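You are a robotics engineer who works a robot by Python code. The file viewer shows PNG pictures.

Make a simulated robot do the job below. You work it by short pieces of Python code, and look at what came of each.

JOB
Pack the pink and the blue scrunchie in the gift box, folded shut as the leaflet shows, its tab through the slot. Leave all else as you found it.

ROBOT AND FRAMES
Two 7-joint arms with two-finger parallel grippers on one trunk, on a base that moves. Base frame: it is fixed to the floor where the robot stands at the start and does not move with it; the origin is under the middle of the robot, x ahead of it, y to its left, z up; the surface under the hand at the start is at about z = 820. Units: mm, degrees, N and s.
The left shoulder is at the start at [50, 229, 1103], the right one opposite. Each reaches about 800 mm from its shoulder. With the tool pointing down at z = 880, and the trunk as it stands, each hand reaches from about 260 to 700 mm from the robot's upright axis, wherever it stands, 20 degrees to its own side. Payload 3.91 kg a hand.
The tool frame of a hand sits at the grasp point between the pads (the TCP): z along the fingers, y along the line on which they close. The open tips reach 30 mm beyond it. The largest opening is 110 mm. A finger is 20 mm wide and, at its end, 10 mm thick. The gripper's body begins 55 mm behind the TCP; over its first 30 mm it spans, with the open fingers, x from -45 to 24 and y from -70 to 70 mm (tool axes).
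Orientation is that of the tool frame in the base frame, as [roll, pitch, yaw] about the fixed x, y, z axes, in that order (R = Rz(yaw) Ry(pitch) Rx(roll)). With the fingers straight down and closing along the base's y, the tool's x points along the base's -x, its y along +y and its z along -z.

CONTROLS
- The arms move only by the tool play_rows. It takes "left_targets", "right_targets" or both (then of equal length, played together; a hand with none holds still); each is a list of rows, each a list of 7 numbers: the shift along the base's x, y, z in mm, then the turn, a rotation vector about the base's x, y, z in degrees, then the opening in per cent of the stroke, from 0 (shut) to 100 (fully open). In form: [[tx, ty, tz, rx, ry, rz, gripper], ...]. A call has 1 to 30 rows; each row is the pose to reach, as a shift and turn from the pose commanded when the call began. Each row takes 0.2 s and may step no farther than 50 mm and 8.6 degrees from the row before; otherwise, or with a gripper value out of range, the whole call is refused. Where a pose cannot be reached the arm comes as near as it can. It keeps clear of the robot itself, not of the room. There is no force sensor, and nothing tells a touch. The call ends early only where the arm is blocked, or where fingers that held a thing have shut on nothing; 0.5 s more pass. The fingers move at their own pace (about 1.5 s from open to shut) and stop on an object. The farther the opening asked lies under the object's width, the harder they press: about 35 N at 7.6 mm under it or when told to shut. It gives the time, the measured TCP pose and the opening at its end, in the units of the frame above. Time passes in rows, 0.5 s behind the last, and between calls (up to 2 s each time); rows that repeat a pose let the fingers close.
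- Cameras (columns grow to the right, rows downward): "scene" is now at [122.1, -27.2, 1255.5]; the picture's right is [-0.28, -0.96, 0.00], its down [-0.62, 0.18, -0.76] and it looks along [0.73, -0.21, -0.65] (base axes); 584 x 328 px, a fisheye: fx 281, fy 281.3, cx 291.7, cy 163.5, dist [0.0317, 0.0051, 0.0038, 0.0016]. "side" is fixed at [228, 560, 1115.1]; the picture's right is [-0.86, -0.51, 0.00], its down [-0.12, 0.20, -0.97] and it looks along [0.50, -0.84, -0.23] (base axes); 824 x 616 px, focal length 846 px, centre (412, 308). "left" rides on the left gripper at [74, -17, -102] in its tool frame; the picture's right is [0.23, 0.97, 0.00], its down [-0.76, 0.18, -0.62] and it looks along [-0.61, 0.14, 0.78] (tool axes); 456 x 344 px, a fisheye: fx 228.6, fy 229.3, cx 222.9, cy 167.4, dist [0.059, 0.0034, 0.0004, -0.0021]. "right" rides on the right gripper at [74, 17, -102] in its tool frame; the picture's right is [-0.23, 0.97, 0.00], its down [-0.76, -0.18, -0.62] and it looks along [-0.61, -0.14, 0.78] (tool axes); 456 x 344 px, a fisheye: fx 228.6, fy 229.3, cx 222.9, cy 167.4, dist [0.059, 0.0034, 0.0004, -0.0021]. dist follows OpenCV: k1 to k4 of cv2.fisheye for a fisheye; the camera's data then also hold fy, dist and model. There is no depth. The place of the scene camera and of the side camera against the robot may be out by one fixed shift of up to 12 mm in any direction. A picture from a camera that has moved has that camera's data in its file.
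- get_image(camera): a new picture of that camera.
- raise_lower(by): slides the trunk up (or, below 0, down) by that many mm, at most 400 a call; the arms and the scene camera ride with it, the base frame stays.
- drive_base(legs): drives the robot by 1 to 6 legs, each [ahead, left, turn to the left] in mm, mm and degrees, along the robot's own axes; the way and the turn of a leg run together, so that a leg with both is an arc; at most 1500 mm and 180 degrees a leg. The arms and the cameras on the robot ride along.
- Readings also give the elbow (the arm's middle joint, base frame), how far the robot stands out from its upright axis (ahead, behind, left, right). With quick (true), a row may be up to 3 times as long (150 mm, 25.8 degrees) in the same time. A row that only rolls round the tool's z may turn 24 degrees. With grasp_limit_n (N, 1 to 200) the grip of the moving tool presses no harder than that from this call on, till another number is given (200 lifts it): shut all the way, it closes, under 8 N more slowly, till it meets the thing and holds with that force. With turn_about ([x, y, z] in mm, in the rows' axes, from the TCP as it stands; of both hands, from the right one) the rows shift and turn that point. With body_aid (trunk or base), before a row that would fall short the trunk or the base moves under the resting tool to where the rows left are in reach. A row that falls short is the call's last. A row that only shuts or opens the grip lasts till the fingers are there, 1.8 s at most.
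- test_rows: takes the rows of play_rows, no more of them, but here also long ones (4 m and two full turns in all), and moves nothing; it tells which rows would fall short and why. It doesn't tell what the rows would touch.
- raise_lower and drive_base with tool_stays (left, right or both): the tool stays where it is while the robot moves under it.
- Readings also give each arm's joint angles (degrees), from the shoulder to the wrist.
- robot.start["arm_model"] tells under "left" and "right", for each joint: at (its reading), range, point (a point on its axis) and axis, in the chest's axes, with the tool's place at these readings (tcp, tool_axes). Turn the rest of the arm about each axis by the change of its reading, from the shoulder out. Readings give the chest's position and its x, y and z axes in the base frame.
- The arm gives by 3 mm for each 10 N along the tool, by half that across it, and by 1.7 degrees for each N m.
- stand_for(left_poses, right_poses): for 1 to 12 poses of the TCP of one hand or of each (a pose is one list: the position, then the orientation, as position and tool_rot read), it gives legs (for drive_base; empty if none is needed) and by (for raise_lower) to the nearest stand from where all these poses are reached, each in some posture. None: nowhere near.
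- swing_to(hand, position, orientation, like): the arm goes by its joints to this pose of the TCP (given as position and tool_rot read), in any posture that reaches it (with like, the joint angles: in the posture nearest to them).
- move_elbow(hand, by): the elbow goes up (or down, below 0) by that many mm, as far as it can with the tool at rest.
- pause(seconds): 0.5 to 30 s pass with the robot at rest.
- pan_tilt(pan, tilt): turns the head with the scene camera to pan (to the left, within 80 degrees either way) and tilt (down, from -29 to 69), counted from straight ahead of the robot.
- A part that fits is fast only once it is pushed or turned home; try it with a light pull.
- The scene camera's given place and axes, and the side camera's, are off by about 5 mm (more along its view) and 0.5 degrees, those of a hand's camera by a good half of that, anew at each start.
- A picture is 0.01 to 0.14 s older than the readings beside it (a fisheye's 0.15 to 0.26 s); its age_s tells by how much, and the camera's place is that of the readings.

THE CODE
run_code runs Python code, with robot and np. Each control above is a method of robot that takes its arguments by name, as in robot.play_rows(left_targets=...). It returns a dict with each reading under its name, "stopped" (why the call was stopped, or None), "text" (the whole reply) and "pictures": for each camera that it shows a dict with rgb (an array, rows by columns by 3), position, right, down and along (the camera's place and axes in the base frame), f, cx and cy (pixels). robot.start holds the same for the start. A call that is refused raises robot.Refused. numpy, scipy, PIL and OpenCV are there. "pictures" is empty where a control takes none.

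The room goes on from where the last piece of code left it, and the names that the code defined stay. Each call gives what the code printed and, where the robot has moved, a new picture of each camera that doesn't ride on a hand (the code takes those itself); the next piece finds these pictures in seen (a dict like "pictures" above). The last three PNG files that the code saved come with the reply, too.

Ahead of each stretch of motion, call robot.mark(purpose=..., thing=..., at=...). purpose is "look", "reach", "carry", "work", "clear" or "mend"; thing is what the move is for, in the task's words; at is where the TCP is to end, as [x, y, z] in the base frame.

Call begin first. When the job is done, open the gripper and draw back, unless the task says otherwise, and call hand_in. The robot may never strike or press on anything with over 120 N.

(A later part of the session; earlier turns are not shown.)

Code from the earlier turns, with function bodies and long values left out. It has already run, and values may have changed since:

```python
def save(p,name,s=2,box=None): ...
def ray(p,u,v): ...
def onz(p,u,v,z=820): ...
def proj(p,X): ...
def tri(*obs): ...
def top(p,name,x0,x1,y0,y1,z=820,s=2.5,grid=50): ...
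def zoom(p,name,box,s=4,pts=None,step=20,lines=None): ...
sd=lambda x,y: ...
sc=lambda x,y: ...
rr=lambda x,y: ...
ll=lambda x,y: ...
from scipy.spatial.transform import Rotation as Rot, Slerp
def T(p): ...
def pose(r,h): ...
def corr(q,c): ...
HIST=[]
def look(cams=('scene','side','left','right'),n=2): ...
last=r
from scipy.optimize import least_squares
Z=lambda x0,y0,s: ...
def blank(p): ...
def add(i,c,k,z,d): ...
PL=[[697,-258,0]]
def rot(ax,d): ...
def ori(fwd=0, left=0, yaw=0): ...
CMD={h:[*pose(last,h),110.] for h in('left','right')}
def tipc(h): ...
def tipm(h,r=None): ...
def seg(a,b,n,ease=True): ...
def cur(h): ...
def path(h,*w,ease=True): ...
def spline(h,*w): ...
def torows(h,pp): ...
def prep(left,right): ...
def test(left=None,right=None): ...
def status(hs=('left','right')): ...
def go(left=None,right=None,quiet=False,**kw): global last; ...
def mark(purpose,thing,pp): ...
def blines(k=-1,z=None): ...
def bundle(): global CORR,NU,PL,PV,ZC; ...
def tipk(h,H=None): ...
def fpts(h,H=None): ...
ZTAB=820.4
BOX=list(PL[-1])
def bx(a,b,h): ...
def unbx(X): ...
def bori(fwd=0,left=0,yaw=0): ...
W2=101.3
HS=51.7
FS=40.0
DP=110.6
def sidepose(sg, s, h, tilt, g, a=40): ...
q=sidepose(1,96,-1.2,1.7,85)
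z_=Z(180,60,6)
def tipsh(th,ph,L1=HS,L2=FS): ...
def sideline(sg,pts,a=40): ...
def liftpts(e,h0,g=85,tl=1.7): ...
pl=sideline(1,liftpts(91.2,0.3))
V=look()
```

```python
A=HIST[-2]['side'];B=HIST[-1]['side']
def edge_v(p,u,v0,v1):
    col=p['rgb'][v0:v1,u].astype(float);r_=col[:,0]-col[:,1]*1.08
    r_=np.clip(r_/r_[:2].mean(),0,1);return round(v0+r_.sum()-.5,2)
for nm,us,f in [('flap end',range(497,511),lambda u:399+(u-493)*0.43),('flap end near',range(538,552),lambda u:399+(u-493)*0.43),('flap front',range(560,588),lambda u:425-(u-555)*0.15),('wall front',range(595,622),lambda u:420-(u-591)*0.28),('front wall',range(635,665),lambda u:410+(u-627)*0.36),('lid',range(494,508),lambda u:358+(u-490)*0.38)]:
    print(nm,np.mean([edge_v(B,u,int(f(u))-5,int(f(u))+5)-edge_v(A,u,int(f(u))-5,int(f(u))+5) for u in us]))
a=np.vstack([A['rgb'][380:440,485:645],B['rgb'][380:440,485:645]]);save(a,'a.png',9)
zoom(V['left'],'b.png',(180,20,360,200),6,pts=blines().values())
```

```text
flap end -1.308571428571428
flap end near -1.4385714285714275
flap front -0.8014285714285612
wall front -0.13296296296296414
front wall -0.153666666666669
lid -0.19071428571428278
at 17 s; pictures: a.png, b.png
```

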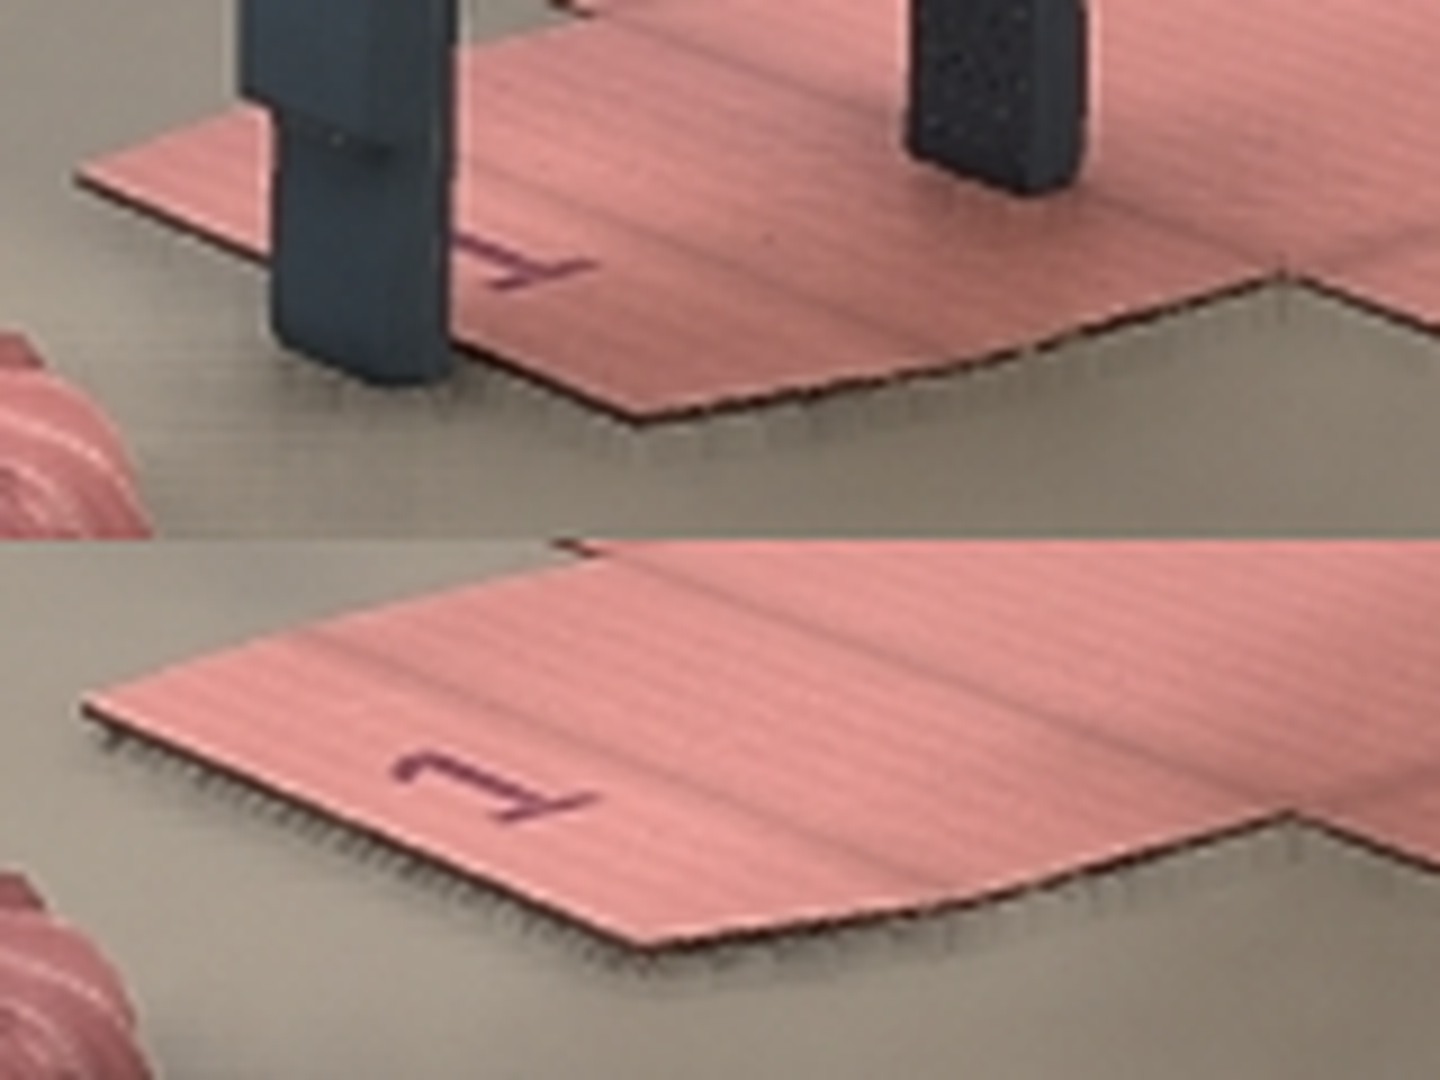

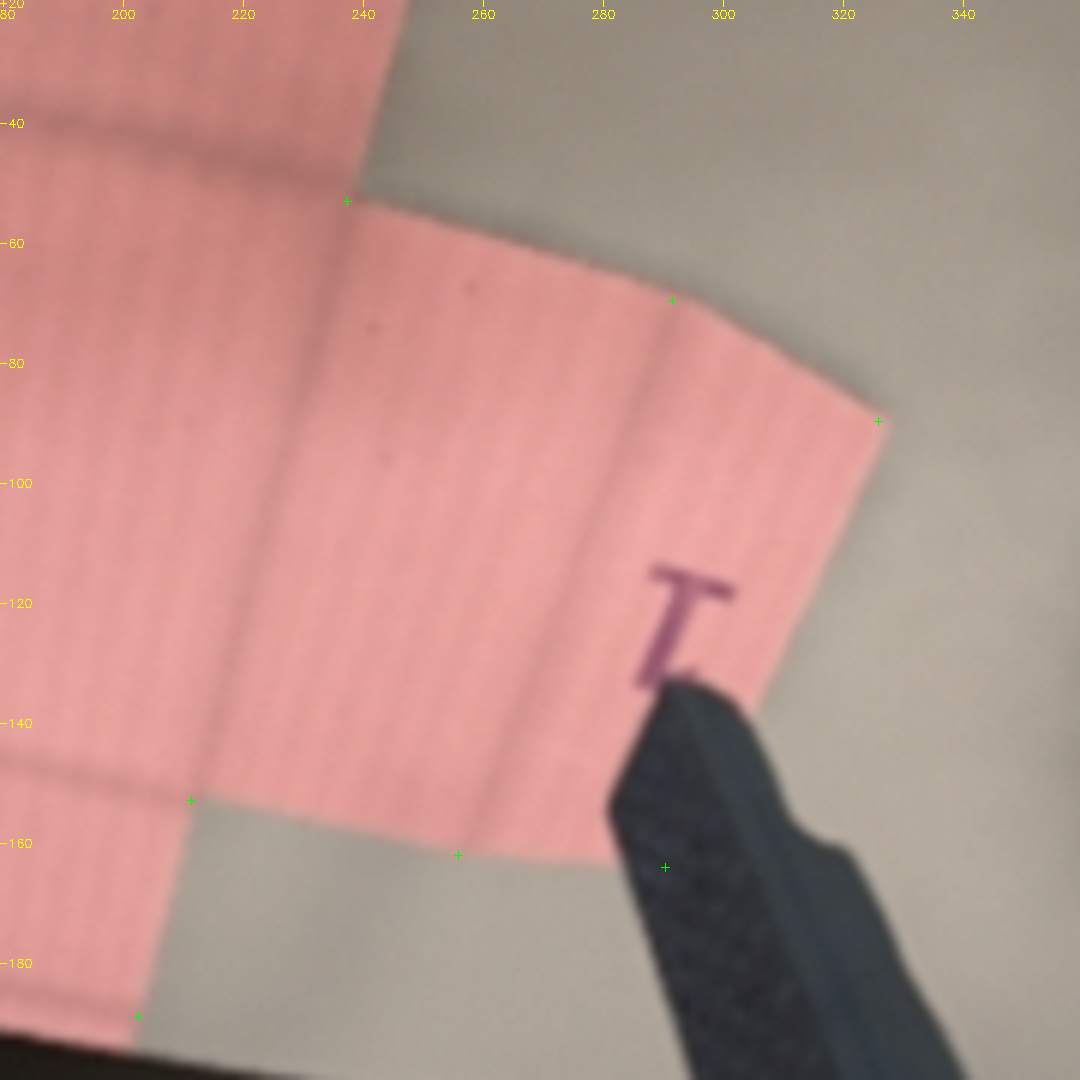

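```python
g=83.8
q=sidepose(1,96,-0.8,1.2,g)
pl=spline('left',(q[0]+[0,0,14],q[1],g,6),(q[0],None,None,3))
pl+=sideline(1,[(93,-0.7,1.2,g),(90,-0.5,1.2,g),(87.5,-0.3,1.2,g),(86.5,0.8,1.2,g),(86,3,1.2,g),(85.3,6,1.2,g),(84.5,9,1.2,g)])
mark('mend','gift box left flap',pl);go(left=pl)
V=look();print(unbx(tipk('left')[0]),unbx(tipc('left')))
zoom(V['left'],'b.png',(180,60,360,220),6,pts=blines().values())
zoom(V['side'],'a.png',(470,340,650,440),8,pts=fpts('left')+list(blines().values()))
```

```text
left tip [549.8 -72.  828.4] tcp err [ 0.7  3.6 -1.9] rot err [ 0.3 -0.3  0.1] w 85.1 [84.3, 27.8, -92.3, 91.7, -94.9, 84.5, -124.4]
[ 41.31587722 148.0480467    9.0364728 ] [ 40.         143.90918936   9.87748739]
at 20 s; pictures: scene, side, b.png, a.png
```

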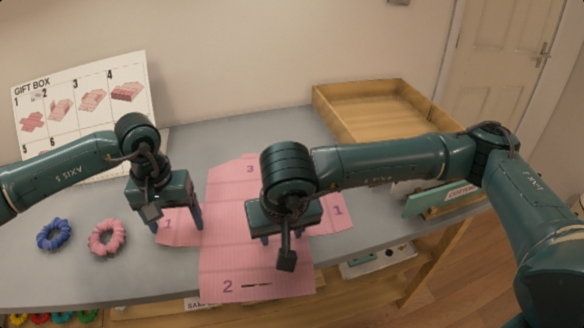

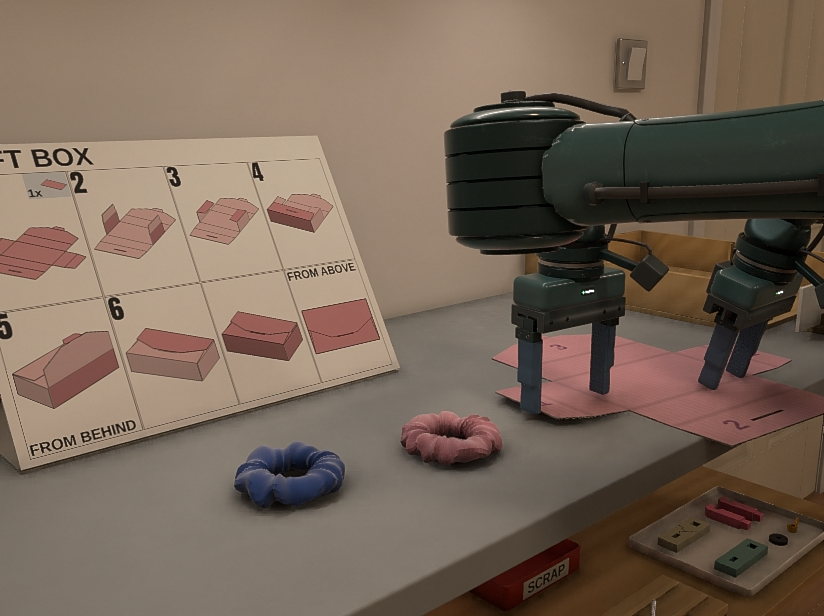

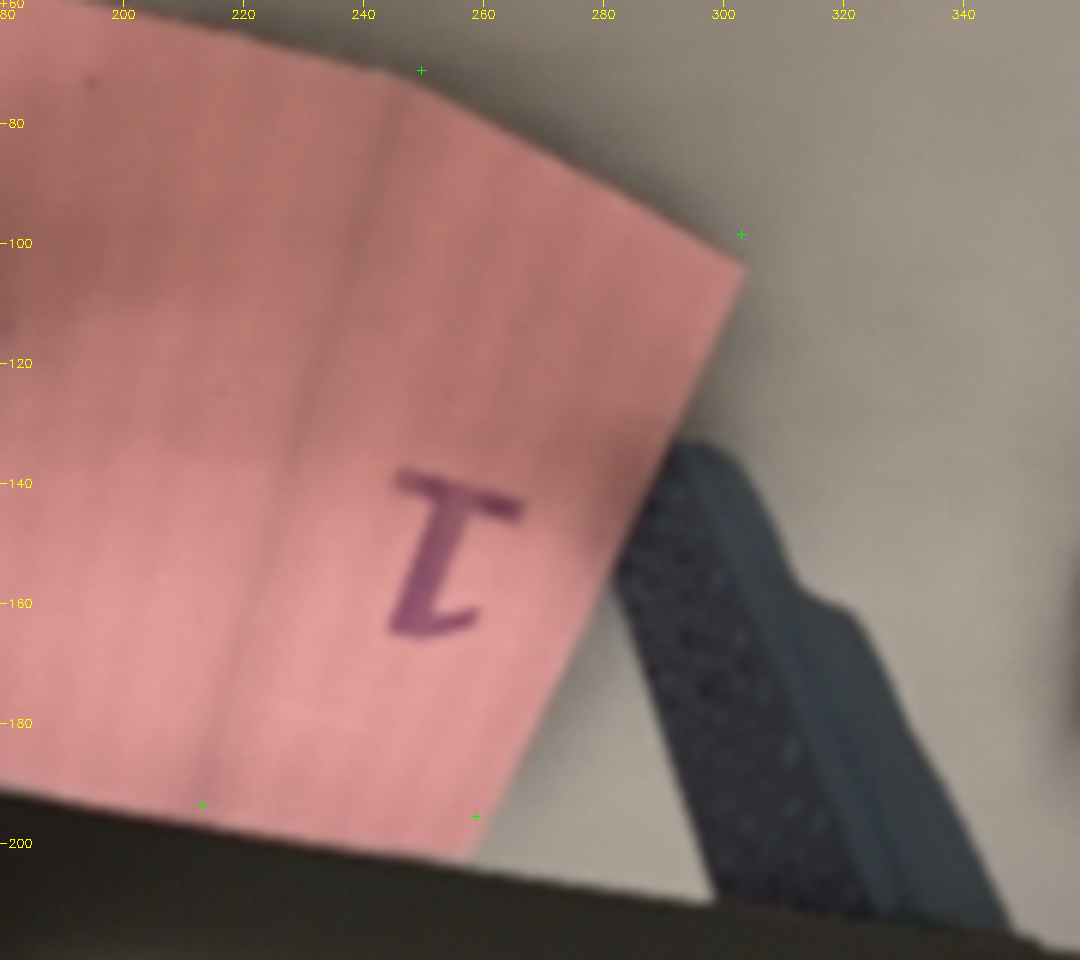

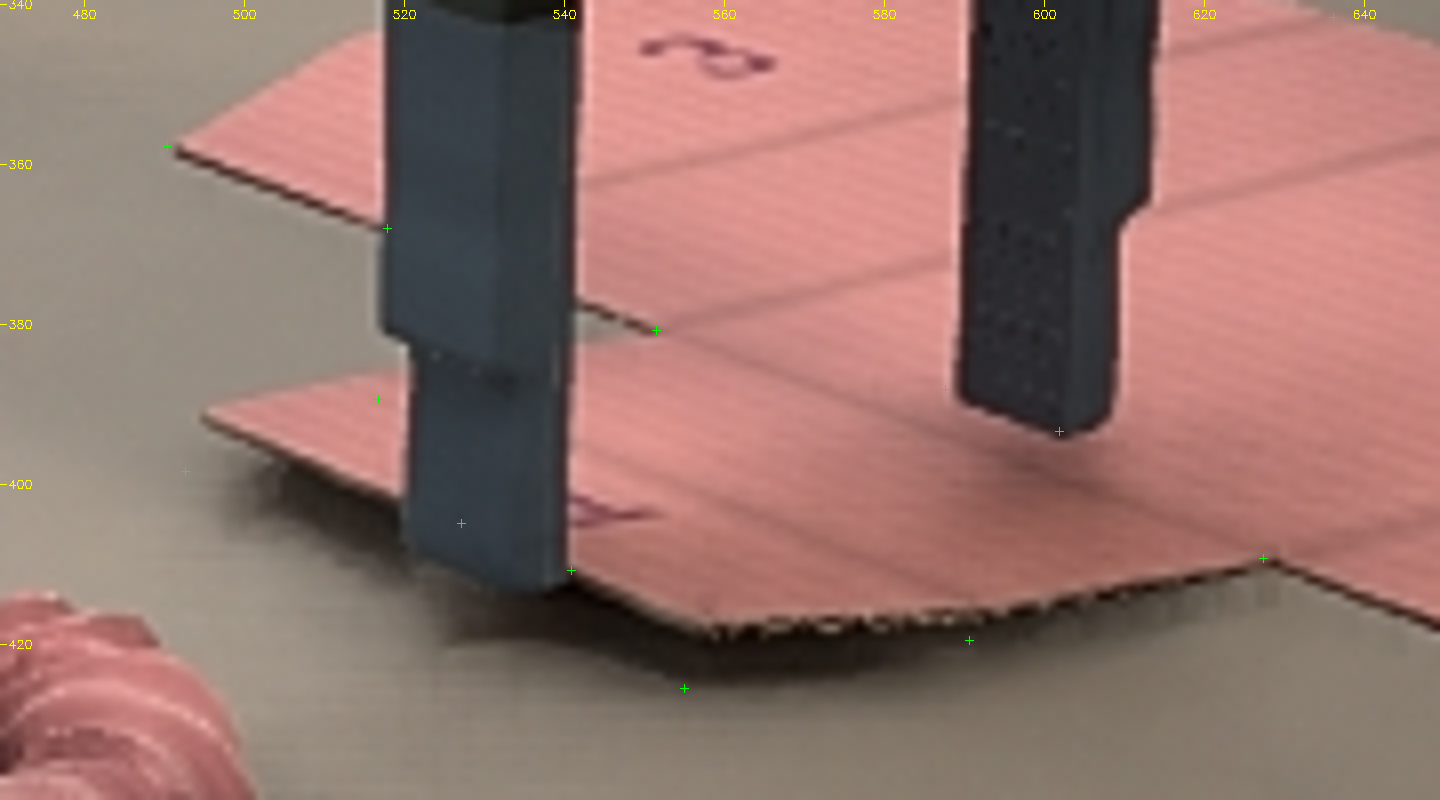

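```python
pts=[(r_*np.cos(np.radians(e)),r_*np.sin(np.radians(e)),1.2+t,g) for e,r_,t in[(9,84.8,0),(14,84.4,1),(20,84,3),(27,83.4,6),(34,82.7,10),(41,82,14),(46,81.5,17)]]
pl=sideline(1,pts)
mark('work','gift box left wall',pl);go(left=pl)
V=look();print(unbx(tipk('left')[0]),unbx(tipc('left')))
zoom(V['left'],'b.png',(0,0,456,260),3,pts=blines().values())
zoom(V['side'],'a.png',(470,280,700,440),6,pts=fpts('left')+list(blines().values()))
```

```text
left tip [543.5 -99.3 892.5] tcp err [-1.7  2.1  0.4] rot err [-0.1 -0.1 -0.1] w 84.4 [83.8, 33.3, -82.3, 94.1, -83.6, 80.3, -129.1]
[ 39.3018564  119.10258154  71.56889534] [ 40.         118.11082823  71.71302681]
at 22 s; pictures: scene, side, b.png, a.png
```

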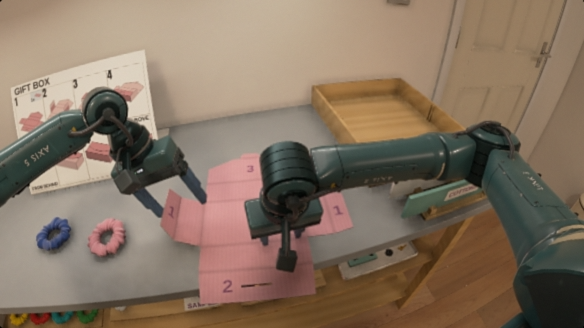

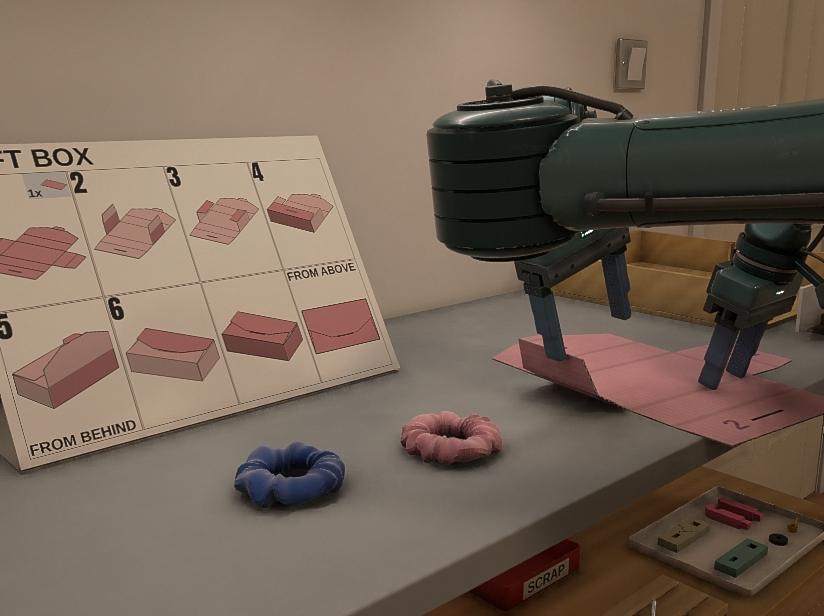

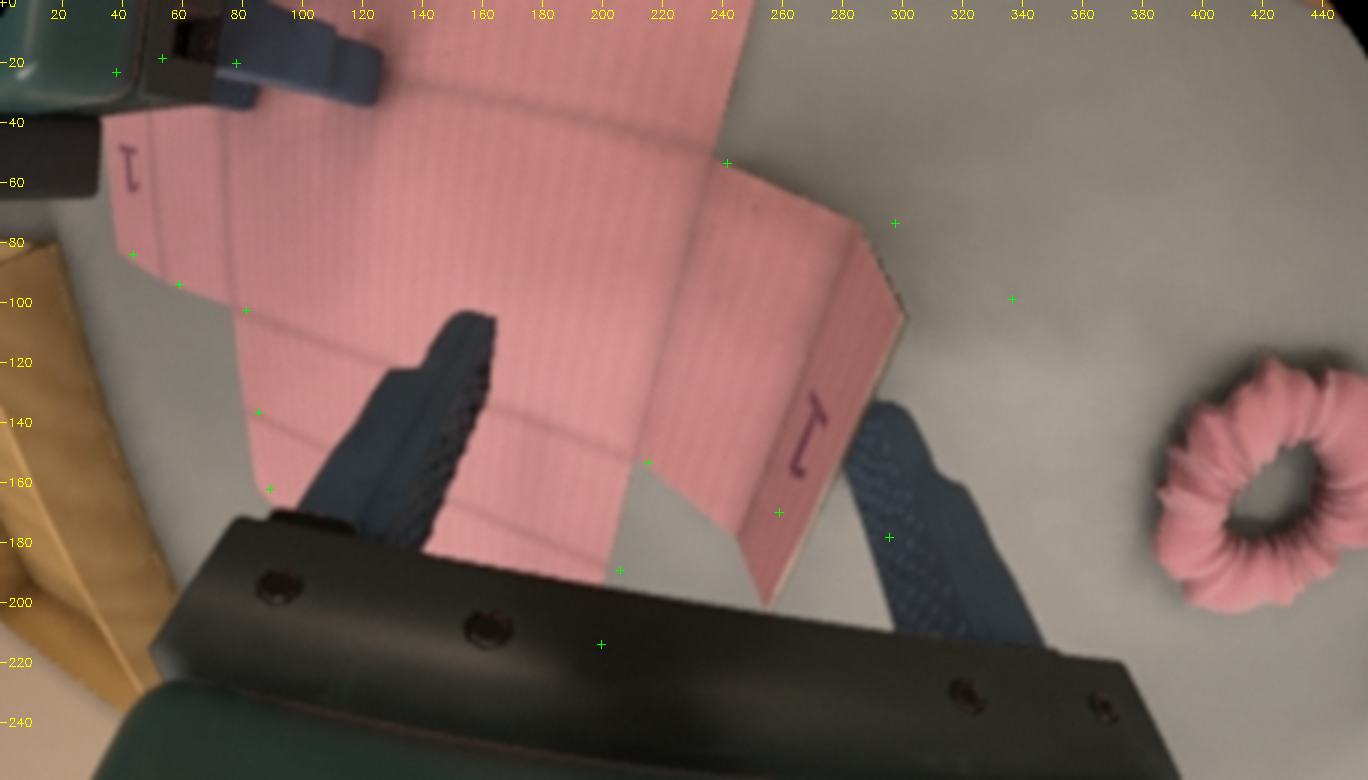

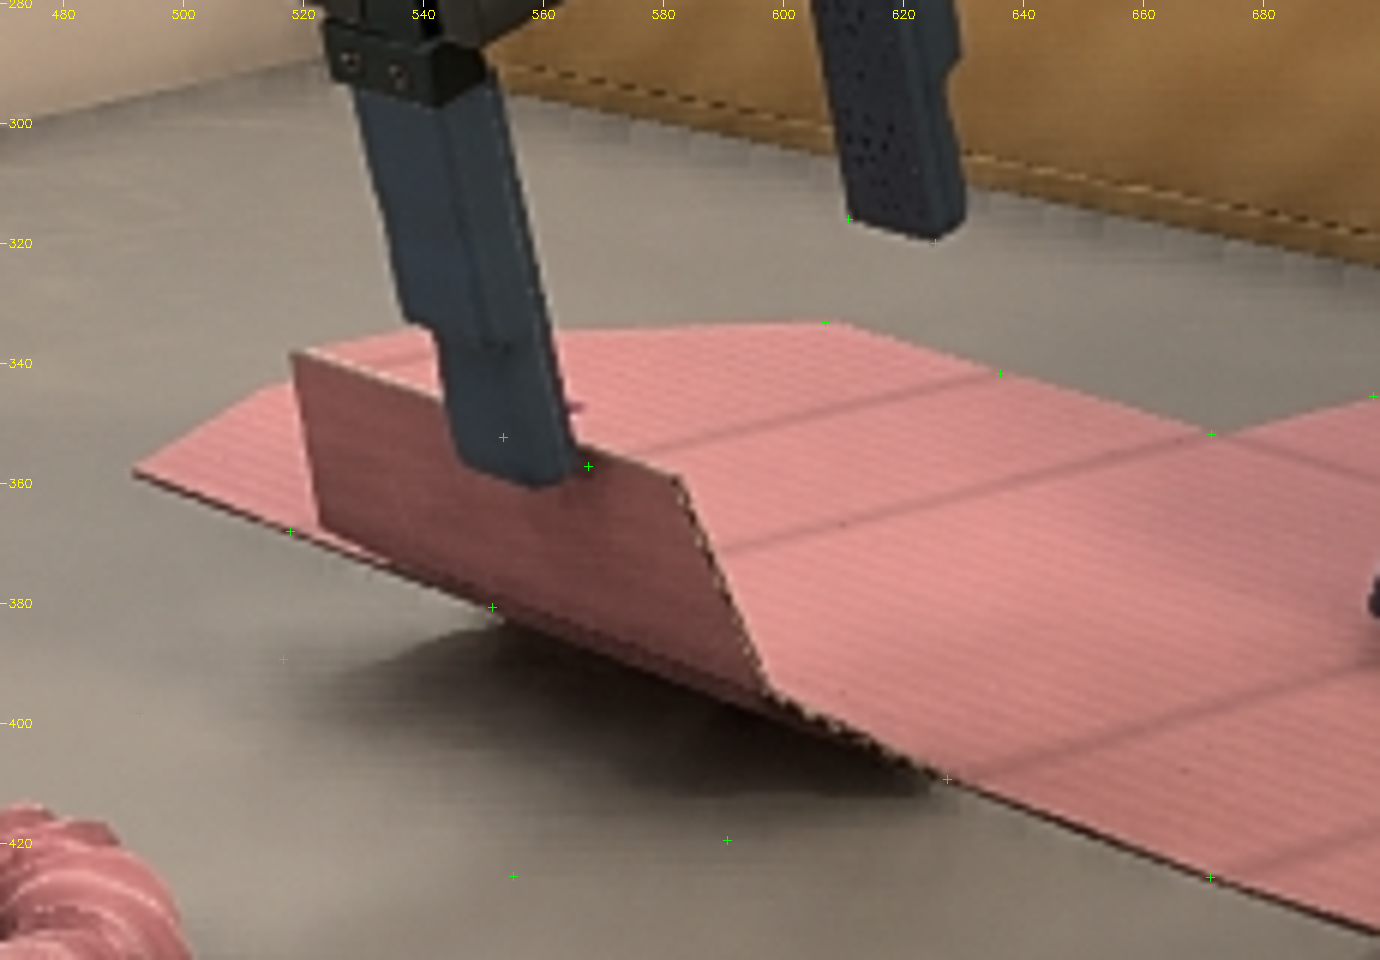

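```python
HF=54.8;FF=60.4;HB=56.6;LS=50.8;LC=79.0;SL=32.3;TL=19.0
ANG=dict(L1=28,L2=44,R1=0,R2=0,F1=0,F2=0,B1=0,B2=0,B3=0)
def model(A=None,box=None):
    A=A or ANG;box=BOX if box is None else box;o={};c=lambda d:np.cos(np.radians(d));s=lambda d:np.sin(np.radians(d))
    for n,sg in(('l',1),('r',-1)):
        N=n.upper();o['B_f'+n]=(0,sg*W2,0);o['B_b'+n]=(DP,sg*W2,0)
        t,p=A[N+'1'],A[N+'1']+A[N+'2'];k=np.array([HS*c(t),HS*s(t)]);e=k+[FS*c(p),FS*s(p)]
        o[N+'w_f']=(.6,sg*(W2+k[0]),k[1]);o[N+'w_b']=(DP-.6,sg*(W2+k[0]),k[1]);o[N+'f_f']=(8.3,sg*(W2+e[0]),e[1]);o[N+'f_b']=(DP-8.3,sg*(W2+e[0]),e[1])
        t,p=A['F1'],A['F1']+A['F2'];k=np.array([-HF*c(t),0,HF*s(t)]);d=np.array([-c(p),0,s(p)]);y=np.array([0,sg,0])
        o['Fw_'+n]=k+y*W2;o['F_'+n]=k+FF*d+y*(W2-6);o['s_'+n]=k+SL*d+y*26.2
        t,p=A['B1'],A['B1']+A['B2'];k=np.array([DP+HB*c(t),0,HB*s(t)]);d=np.array([c(p),0,s(p)]);d2=np.array([c(p+A['B3']),0,s(p+A['B3'])])
        o['Bw_'+n]=k+y*W2;o['Lid_'+n]=k+LS*d+y*W2;o['Le_'+n]=k+LC*d+y*42;o['T0_'+n]=k+LC*d+y*24;o['T1_'+n]=k+LC*d+TL*d2+y*18
    R=rot('z',box[2]);return {n:np.array([box[0],box[1],ZTAB+.7])+R@np.array(v,float) for n,v in o.items()}
EDG=[('B_fl','B_fr'),('B_bl','B_br'),('Fw_l','Fw_r'),('F_l','F_r'),('s_l','s_r'),('Bw_l','Bw_r'),('Le_l','Le_r'),('T1_l','T1_r')]
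for n in 'lr':
    N=n.upper();EDG+=[('B_f'+n,'B_b'+n),('B_f'+n,N+'w_f'),('B_b'+n,N+'w_b'),(N+'w_f',N+'w_b'),(N+'w_f',N+'f_f'),(N+'w_b',N+'f_b'),(N+'f_f',N+'f_b'),('B_f'+n,'Fw_'+n),('Fw_'+n,'F_'+n),('B_b'+n,'Bw_'+n),('Bw_'+n,'Lid_'+n),('Lid_'+n,'Le_'+n),('T0_'+n,'T1_'+n)]
def wire(): m=model();return [(m[a],m[b]) for a,b in EDG]
def fit(obs,free,movebox=True):
    global BOX
    def un(x):
        A=dict(ANG);A.update(zip(free,x[3:]));return A,np.array(BOX)+x[:3]
    def res(x):
        m=model(*un(x));return np.concatenate([proj(p,m[n])-z(*xy) for p,z,d in obs for n,xy in d.items()]+[x[:3]*(0.03 if movebox else 50),(x[3:]-[ANG[k] for k in free])*0.003])
    s=least_squares(res,np.r_[0,0,0,[ANG[k] for k in free]],loss='soft_l1');A,b=un(s.x);ANG.update({k:round(float(v),1) for k,v in A.items()});BOX=list(b)
    print(np.round(BOX,1),ANG);print({f'{j}{n}':tuple(map(float,(proj(p,model()[n])-z(*xy)).round(1))) for j,(p,z,d) in enumerate(obs) for n,xy in d.items()})
fit([(V['side'],Z(470,280,6),dict(Lf_b=(292,353),Lf_f=(679,477),Lw_b=(320,527),Lw_f=(768,690),Lid_l=(133,471),Lid_r=(842,323))),(V['left'],Z(0,0,3),dict(B_fl=(713,157),Lw_f=(856,223),Lf_f=(906,316),Lf_b=(768,608),Lw_b=(735,535),B_bl=(637,461),B_br=(234,307)))],['L1','L2'])
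pl=sideline(1,[(59,53,23,g),(62,44,29,g),(63,34,35,g),(62,24,40,g),(60,16,44,g),(58,12,45,g)])
mark('work','gift box left wall',pl);go(left=pl)
V=look()
zoom(V['left'],'b.png',(0,0,456,260),3)
zoom(V['side'],'a.png',(470,280,700,440),6)
```

```text
[ 487.6 -216.7   -8.4] {'L1': 27.0, 'L2': 38.9, 'R1': 0.0, 'R2': 0.0, 'F1': 0.0, 'F2': 0.0, 'B1': 0.0, 'B2': 0.0, 'B3': 0.0}
{'0Lf_b': (0.4, 0.1), '0Lf_f': (0.4, 1.0), '0Lw_b': (1.5, -0.2), '0Lw_f': (1.5, 0.5), '0Lid_l': (1.5, -0.8), '0Lid_r': (-0.3, -0.5), '1B_fl': (-0.1, 0.3), '1Lw_f': (0.4, 0.6), '1Lf_f': (-0.3, 0.4), '1Lf_b': (0.3, 2.3), '1Lw_b': (1.0, 1.6), '1B_bl': (-0.3, -1.0), '1B_br': (2.0, -0.0)}
left tip [548. -93. 862.] tcp err [ 1.7  1.4 -0.1] rot err [-0.2 -0.3 -0.1] w 84.3 [66.7, 42.3, -72.2, 90.1, -68.4, 66.5, -151.9]
at 24 s; pictures: scene, side, b.png, a.png
```

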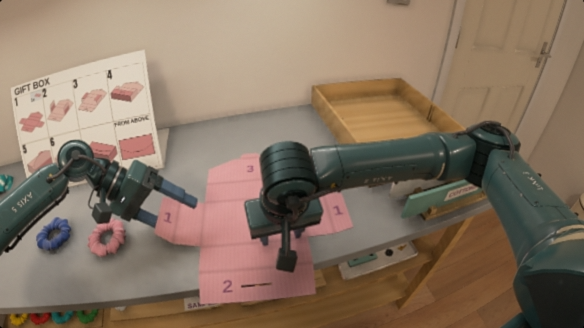

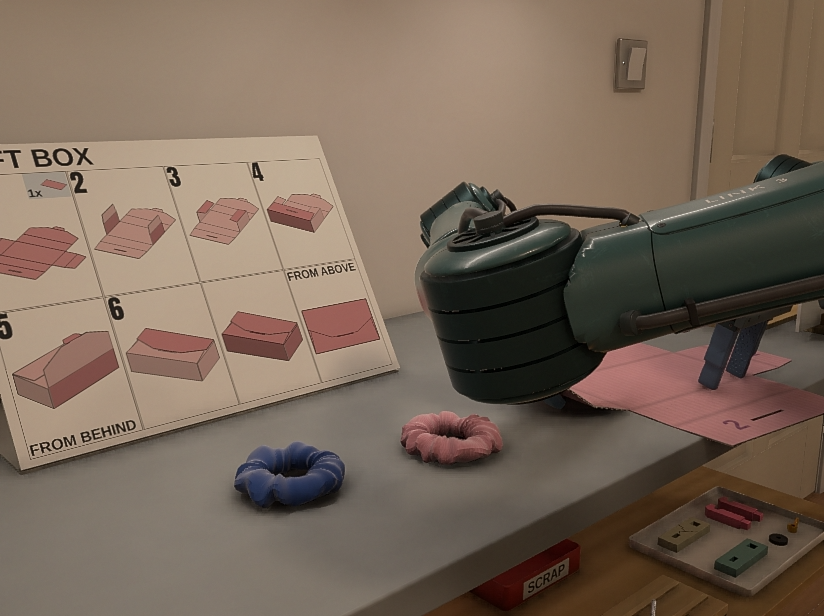

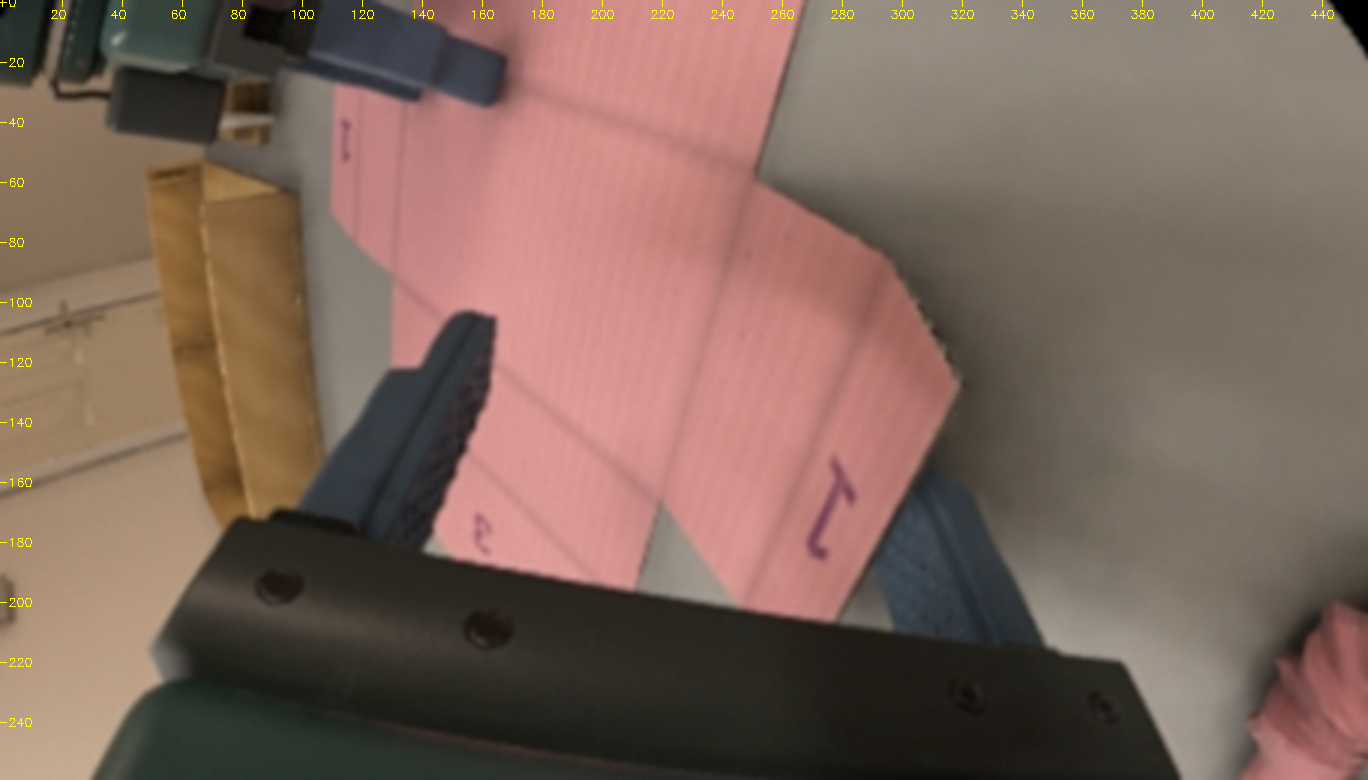

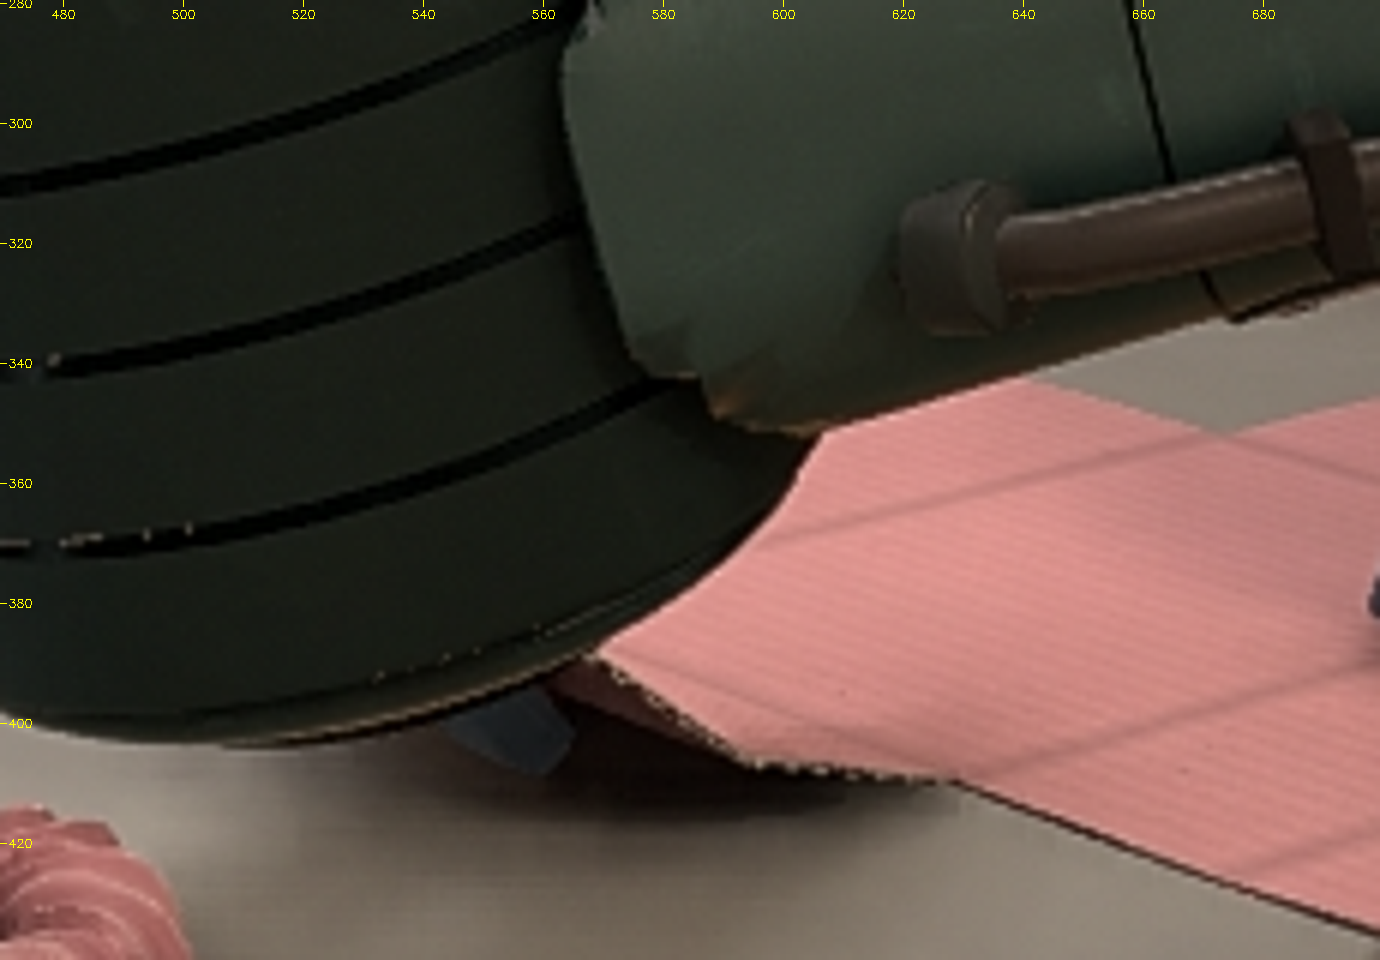

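```python
fit([(V['side'],Z(470,280,6),dict(Lf_f=(592,652),Lw_f=(742,762),B_fl=(948,780))),(V['left'],Z(0,0,3),dict(B_fl=(755,178),Lw_f=(885,253),Lf_f=(962,382),B_bl=(660,500),B_br=(394,273)))],['L1','L2'])
print([unbx(p).round(1) for p in fpts('left')], last['left_elbow'])
```

```text
[ 486.6 -214.9   -8.6] {'L1': 14.8, 'L2': 21.5, 'R1': 0.0, 'R2': 0.0, 'F1': 0.0, 'F2': 0.0, 'B1': 0.0, 'B2': 0.0, 'B3': 0.0}
{'0Lf_f': (-1.8, -1.1), '0Lw_f': (1.9, -0.3), '0B_fl': (2.6, -0.3), '1B_fl': (-1.0, -1.0), '1Lw_f': (1.1, 0.9), '1Lf_f': (0.1, 0.2), '1B_bl': (-0.1, -0.3), '1B_br': (0.2, 0.9)}
[array([51.5, 99.9, 72.4]), array([ 51.7, 159.3,  12.6]), array([31.5, 99.9, 72.3]), array([ 31.7, 159.2,  12.5])] [399.7, 147.2, 1013.2]
at 24 s; pictures: none, as the robot has not moved
```

```python
BOX=[487.8,-214.8,-8.6]
pol=lambda r_,e:(r_*np.cos(np.radians(e)),r_*np.sin(np.radians(e)))
pl=sideline(1,[(*pol(r_,e),45,g) for r_,e in[(53,13),(46,17),(42,28),(41,44),(41,62),(41,80),(41,96),(41,108),(41,114)]])
mark('work','gift box left wall',pl);go(left=pl)
V=look()
zoom(V['left'],'b.png',(0,0,456,260),3)
zoom(V['right'],'c.png',(228,0,456,260),4)
zoom(V['scene'],'a.png',(130,150,360,328),6,step=10)
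```

```text
left tip [ 534.9 -166.4  887. ] tcp err [-0.8  0.  -0.5] rot err [-0.  -0.3 -0. ] w 83.9 [71.5, 34.6, -75.3, 92.7, -72.1, 62.6, -140.5]
at 26 s; pictures: scene, side, b.png, c.png, a.png
```

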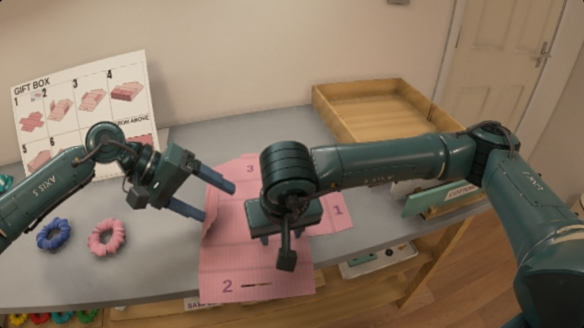

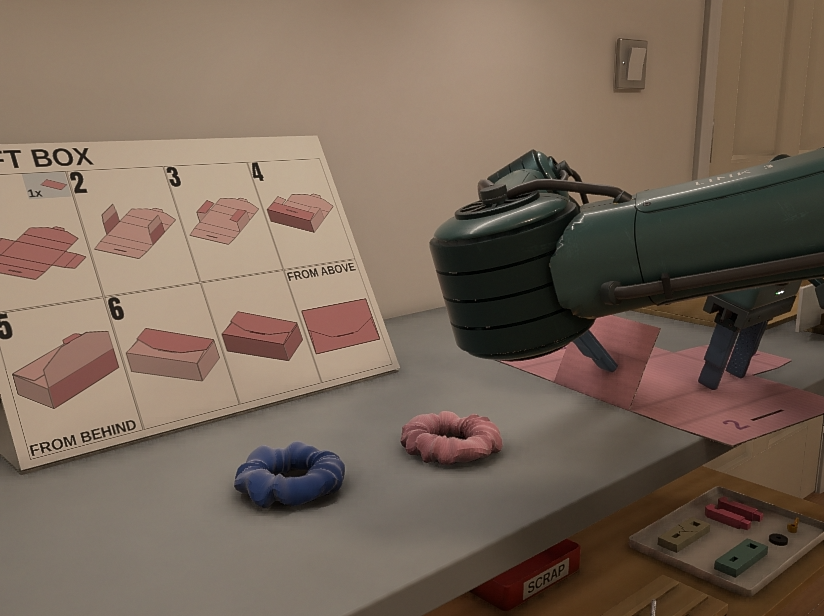

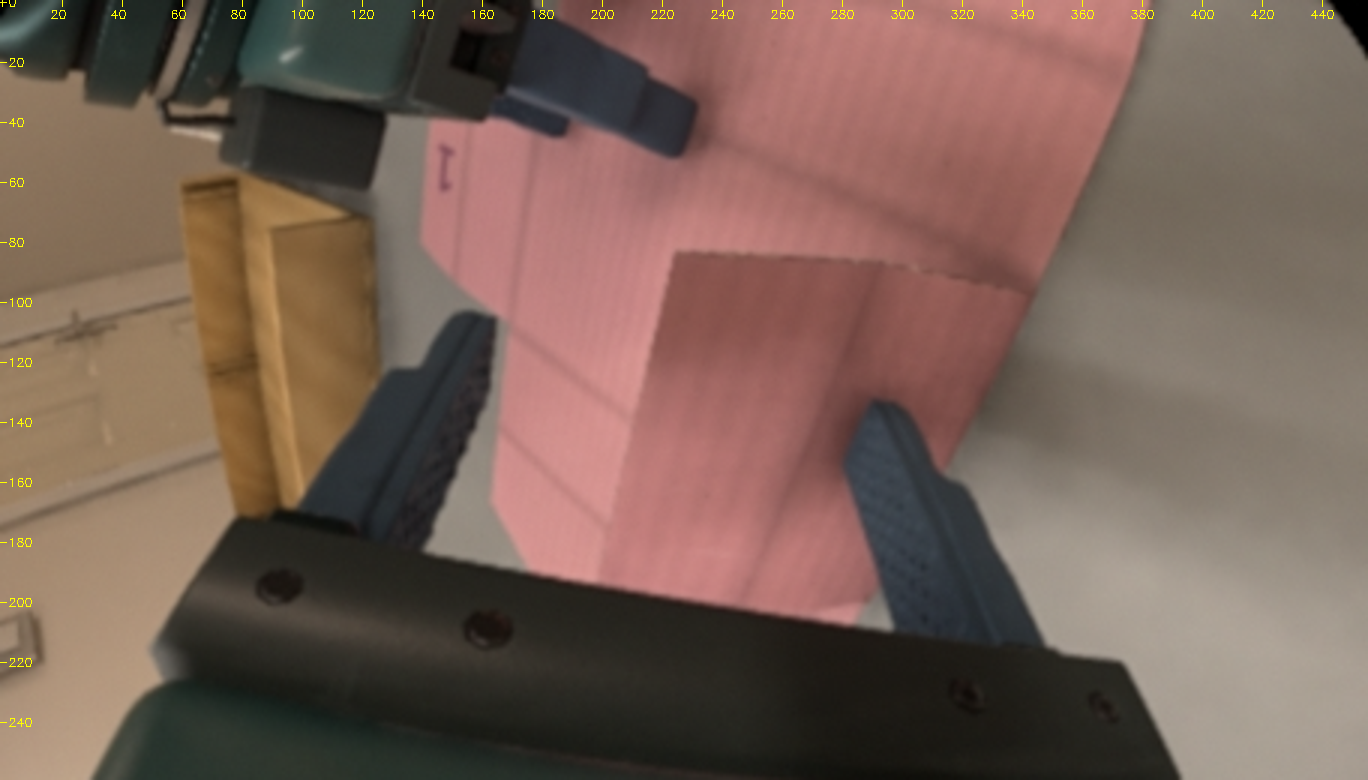

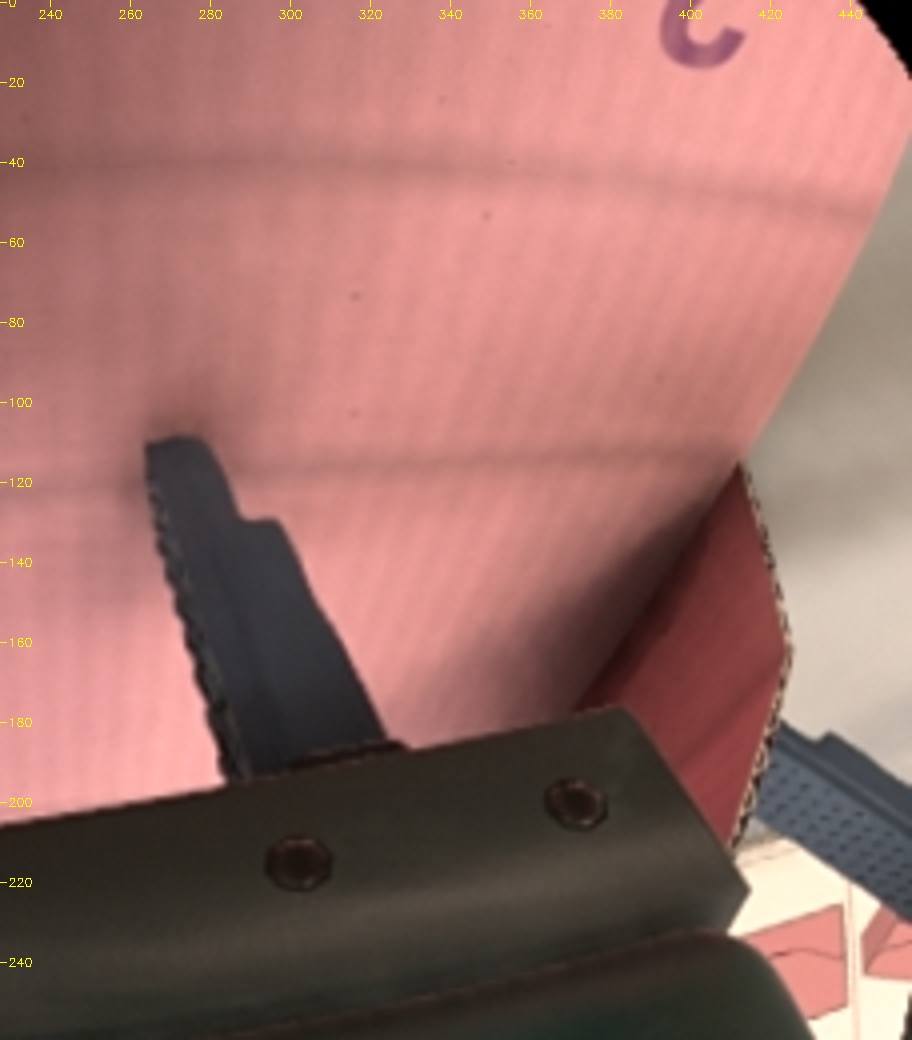

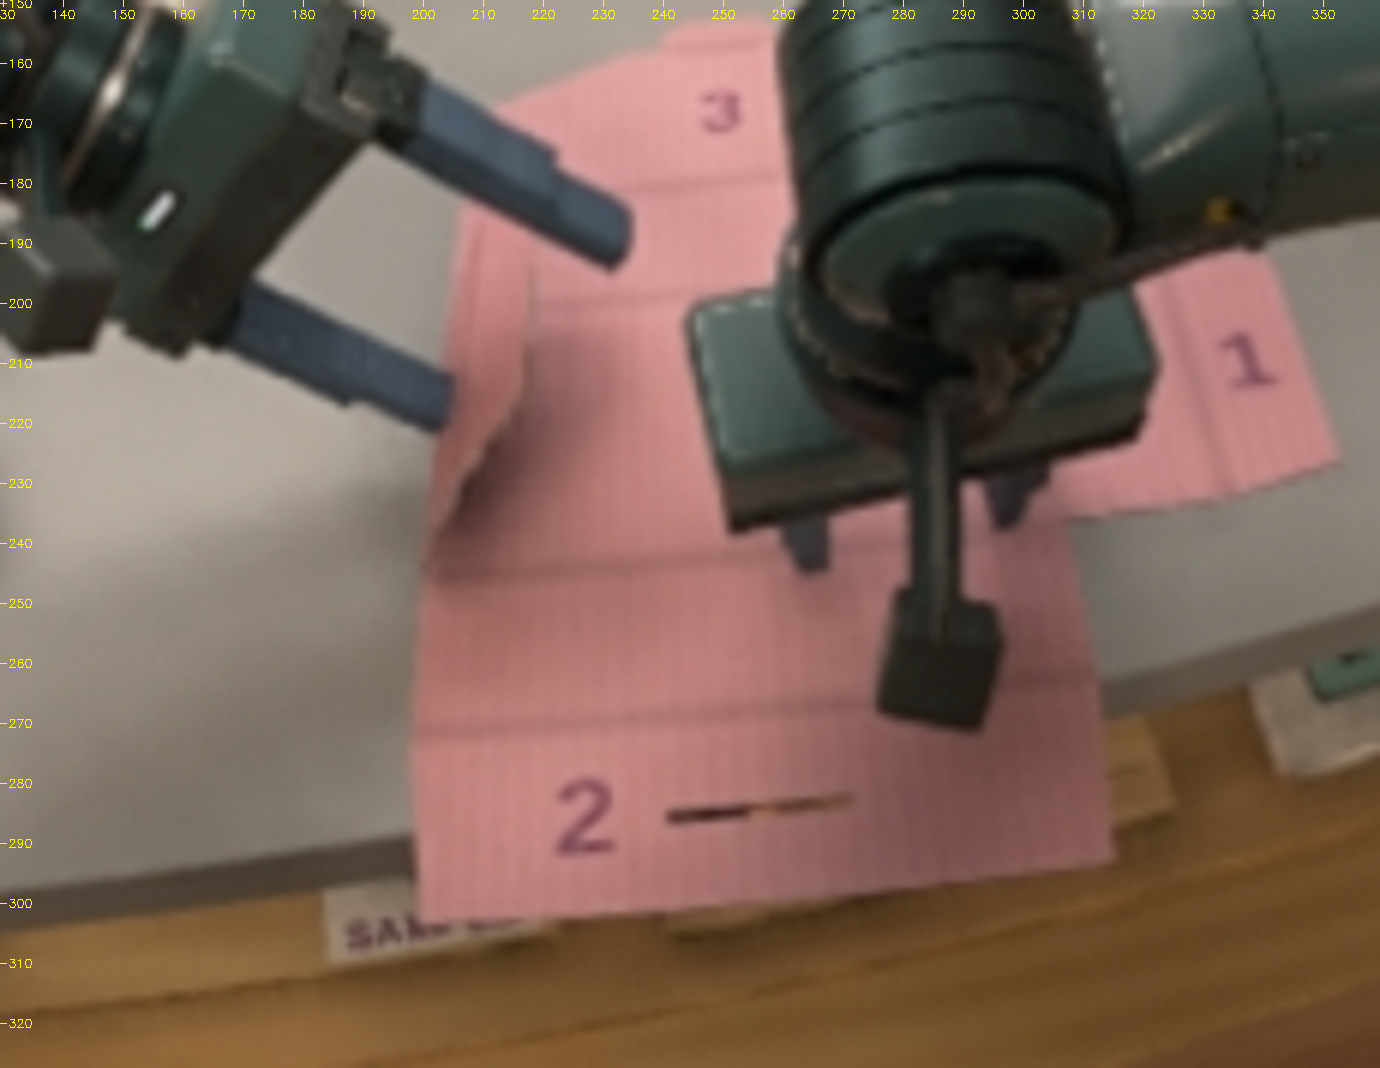

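```python
fit([(V['right'],Z(228,0,4),dict(Lw_f=(790,647),B_fl=(743,458))),(V['scene'],Z(130,150,6),dict(Lf_f=(519,404),Lw_f=(450,499),B_fl=(424,578))),(V['left'],Z(0,0,3),dict(B_fl=(1033,293),Lw_f=(880,262),Lf_f=(675,253),B_br=(508,321)))],['L1','L2'],False)
pl=sideline(1,[(-10,41,44,g),(2,45,41,g),(14,52,36,g),(21,62,30,g),(23,72,25,g)])
mark('work','gift box left flap',pl);go(left=pl)
V=look()
zoom(V['left'],'b.png',(0,0,456,260),3)
zoom(V['side'],'c.png',(500,260,730,440),5)
zoom(V['scene'],'a.png',(130,150,360,328),6,step=10)
```

```text
[ 487.8 -214.8   -8.6] {'L1': 112.8, 'L2': 18.0, 'R1': 0.0, 'R2': 0.0, 'F1': 0.0, 'F2': 0.0, 'B1': 0.0, 'B2': 0.0, 'B3': 0.0}
{'0Lw_f': (1.1, 3.0), '0B_fl': (-0.8, 0.6), '1Lf_f': (0.3, -3.1), '1Lw_f': (0.4, -3.5), '1B_fl': (0.2, -0.7), '2B_fl': (-0.5, -1.1), '2Lw_f': (-1.0, 0.0), '2Lf_f': (-0.7, 0.0), '2B_br': (-0.0, 1.4)}
left tip [ 539.2 -135.5  909. ] tcp err [-1.1 -0.1 -1.1] rot err [-0.  -0.2 -0. ] w 84.0 [83.9, 31.5, -80.7, 93.4, -79.5, 76.5, -128.7]
at 28 s; pictures: scene, side, b.png, c.png, a.png
```

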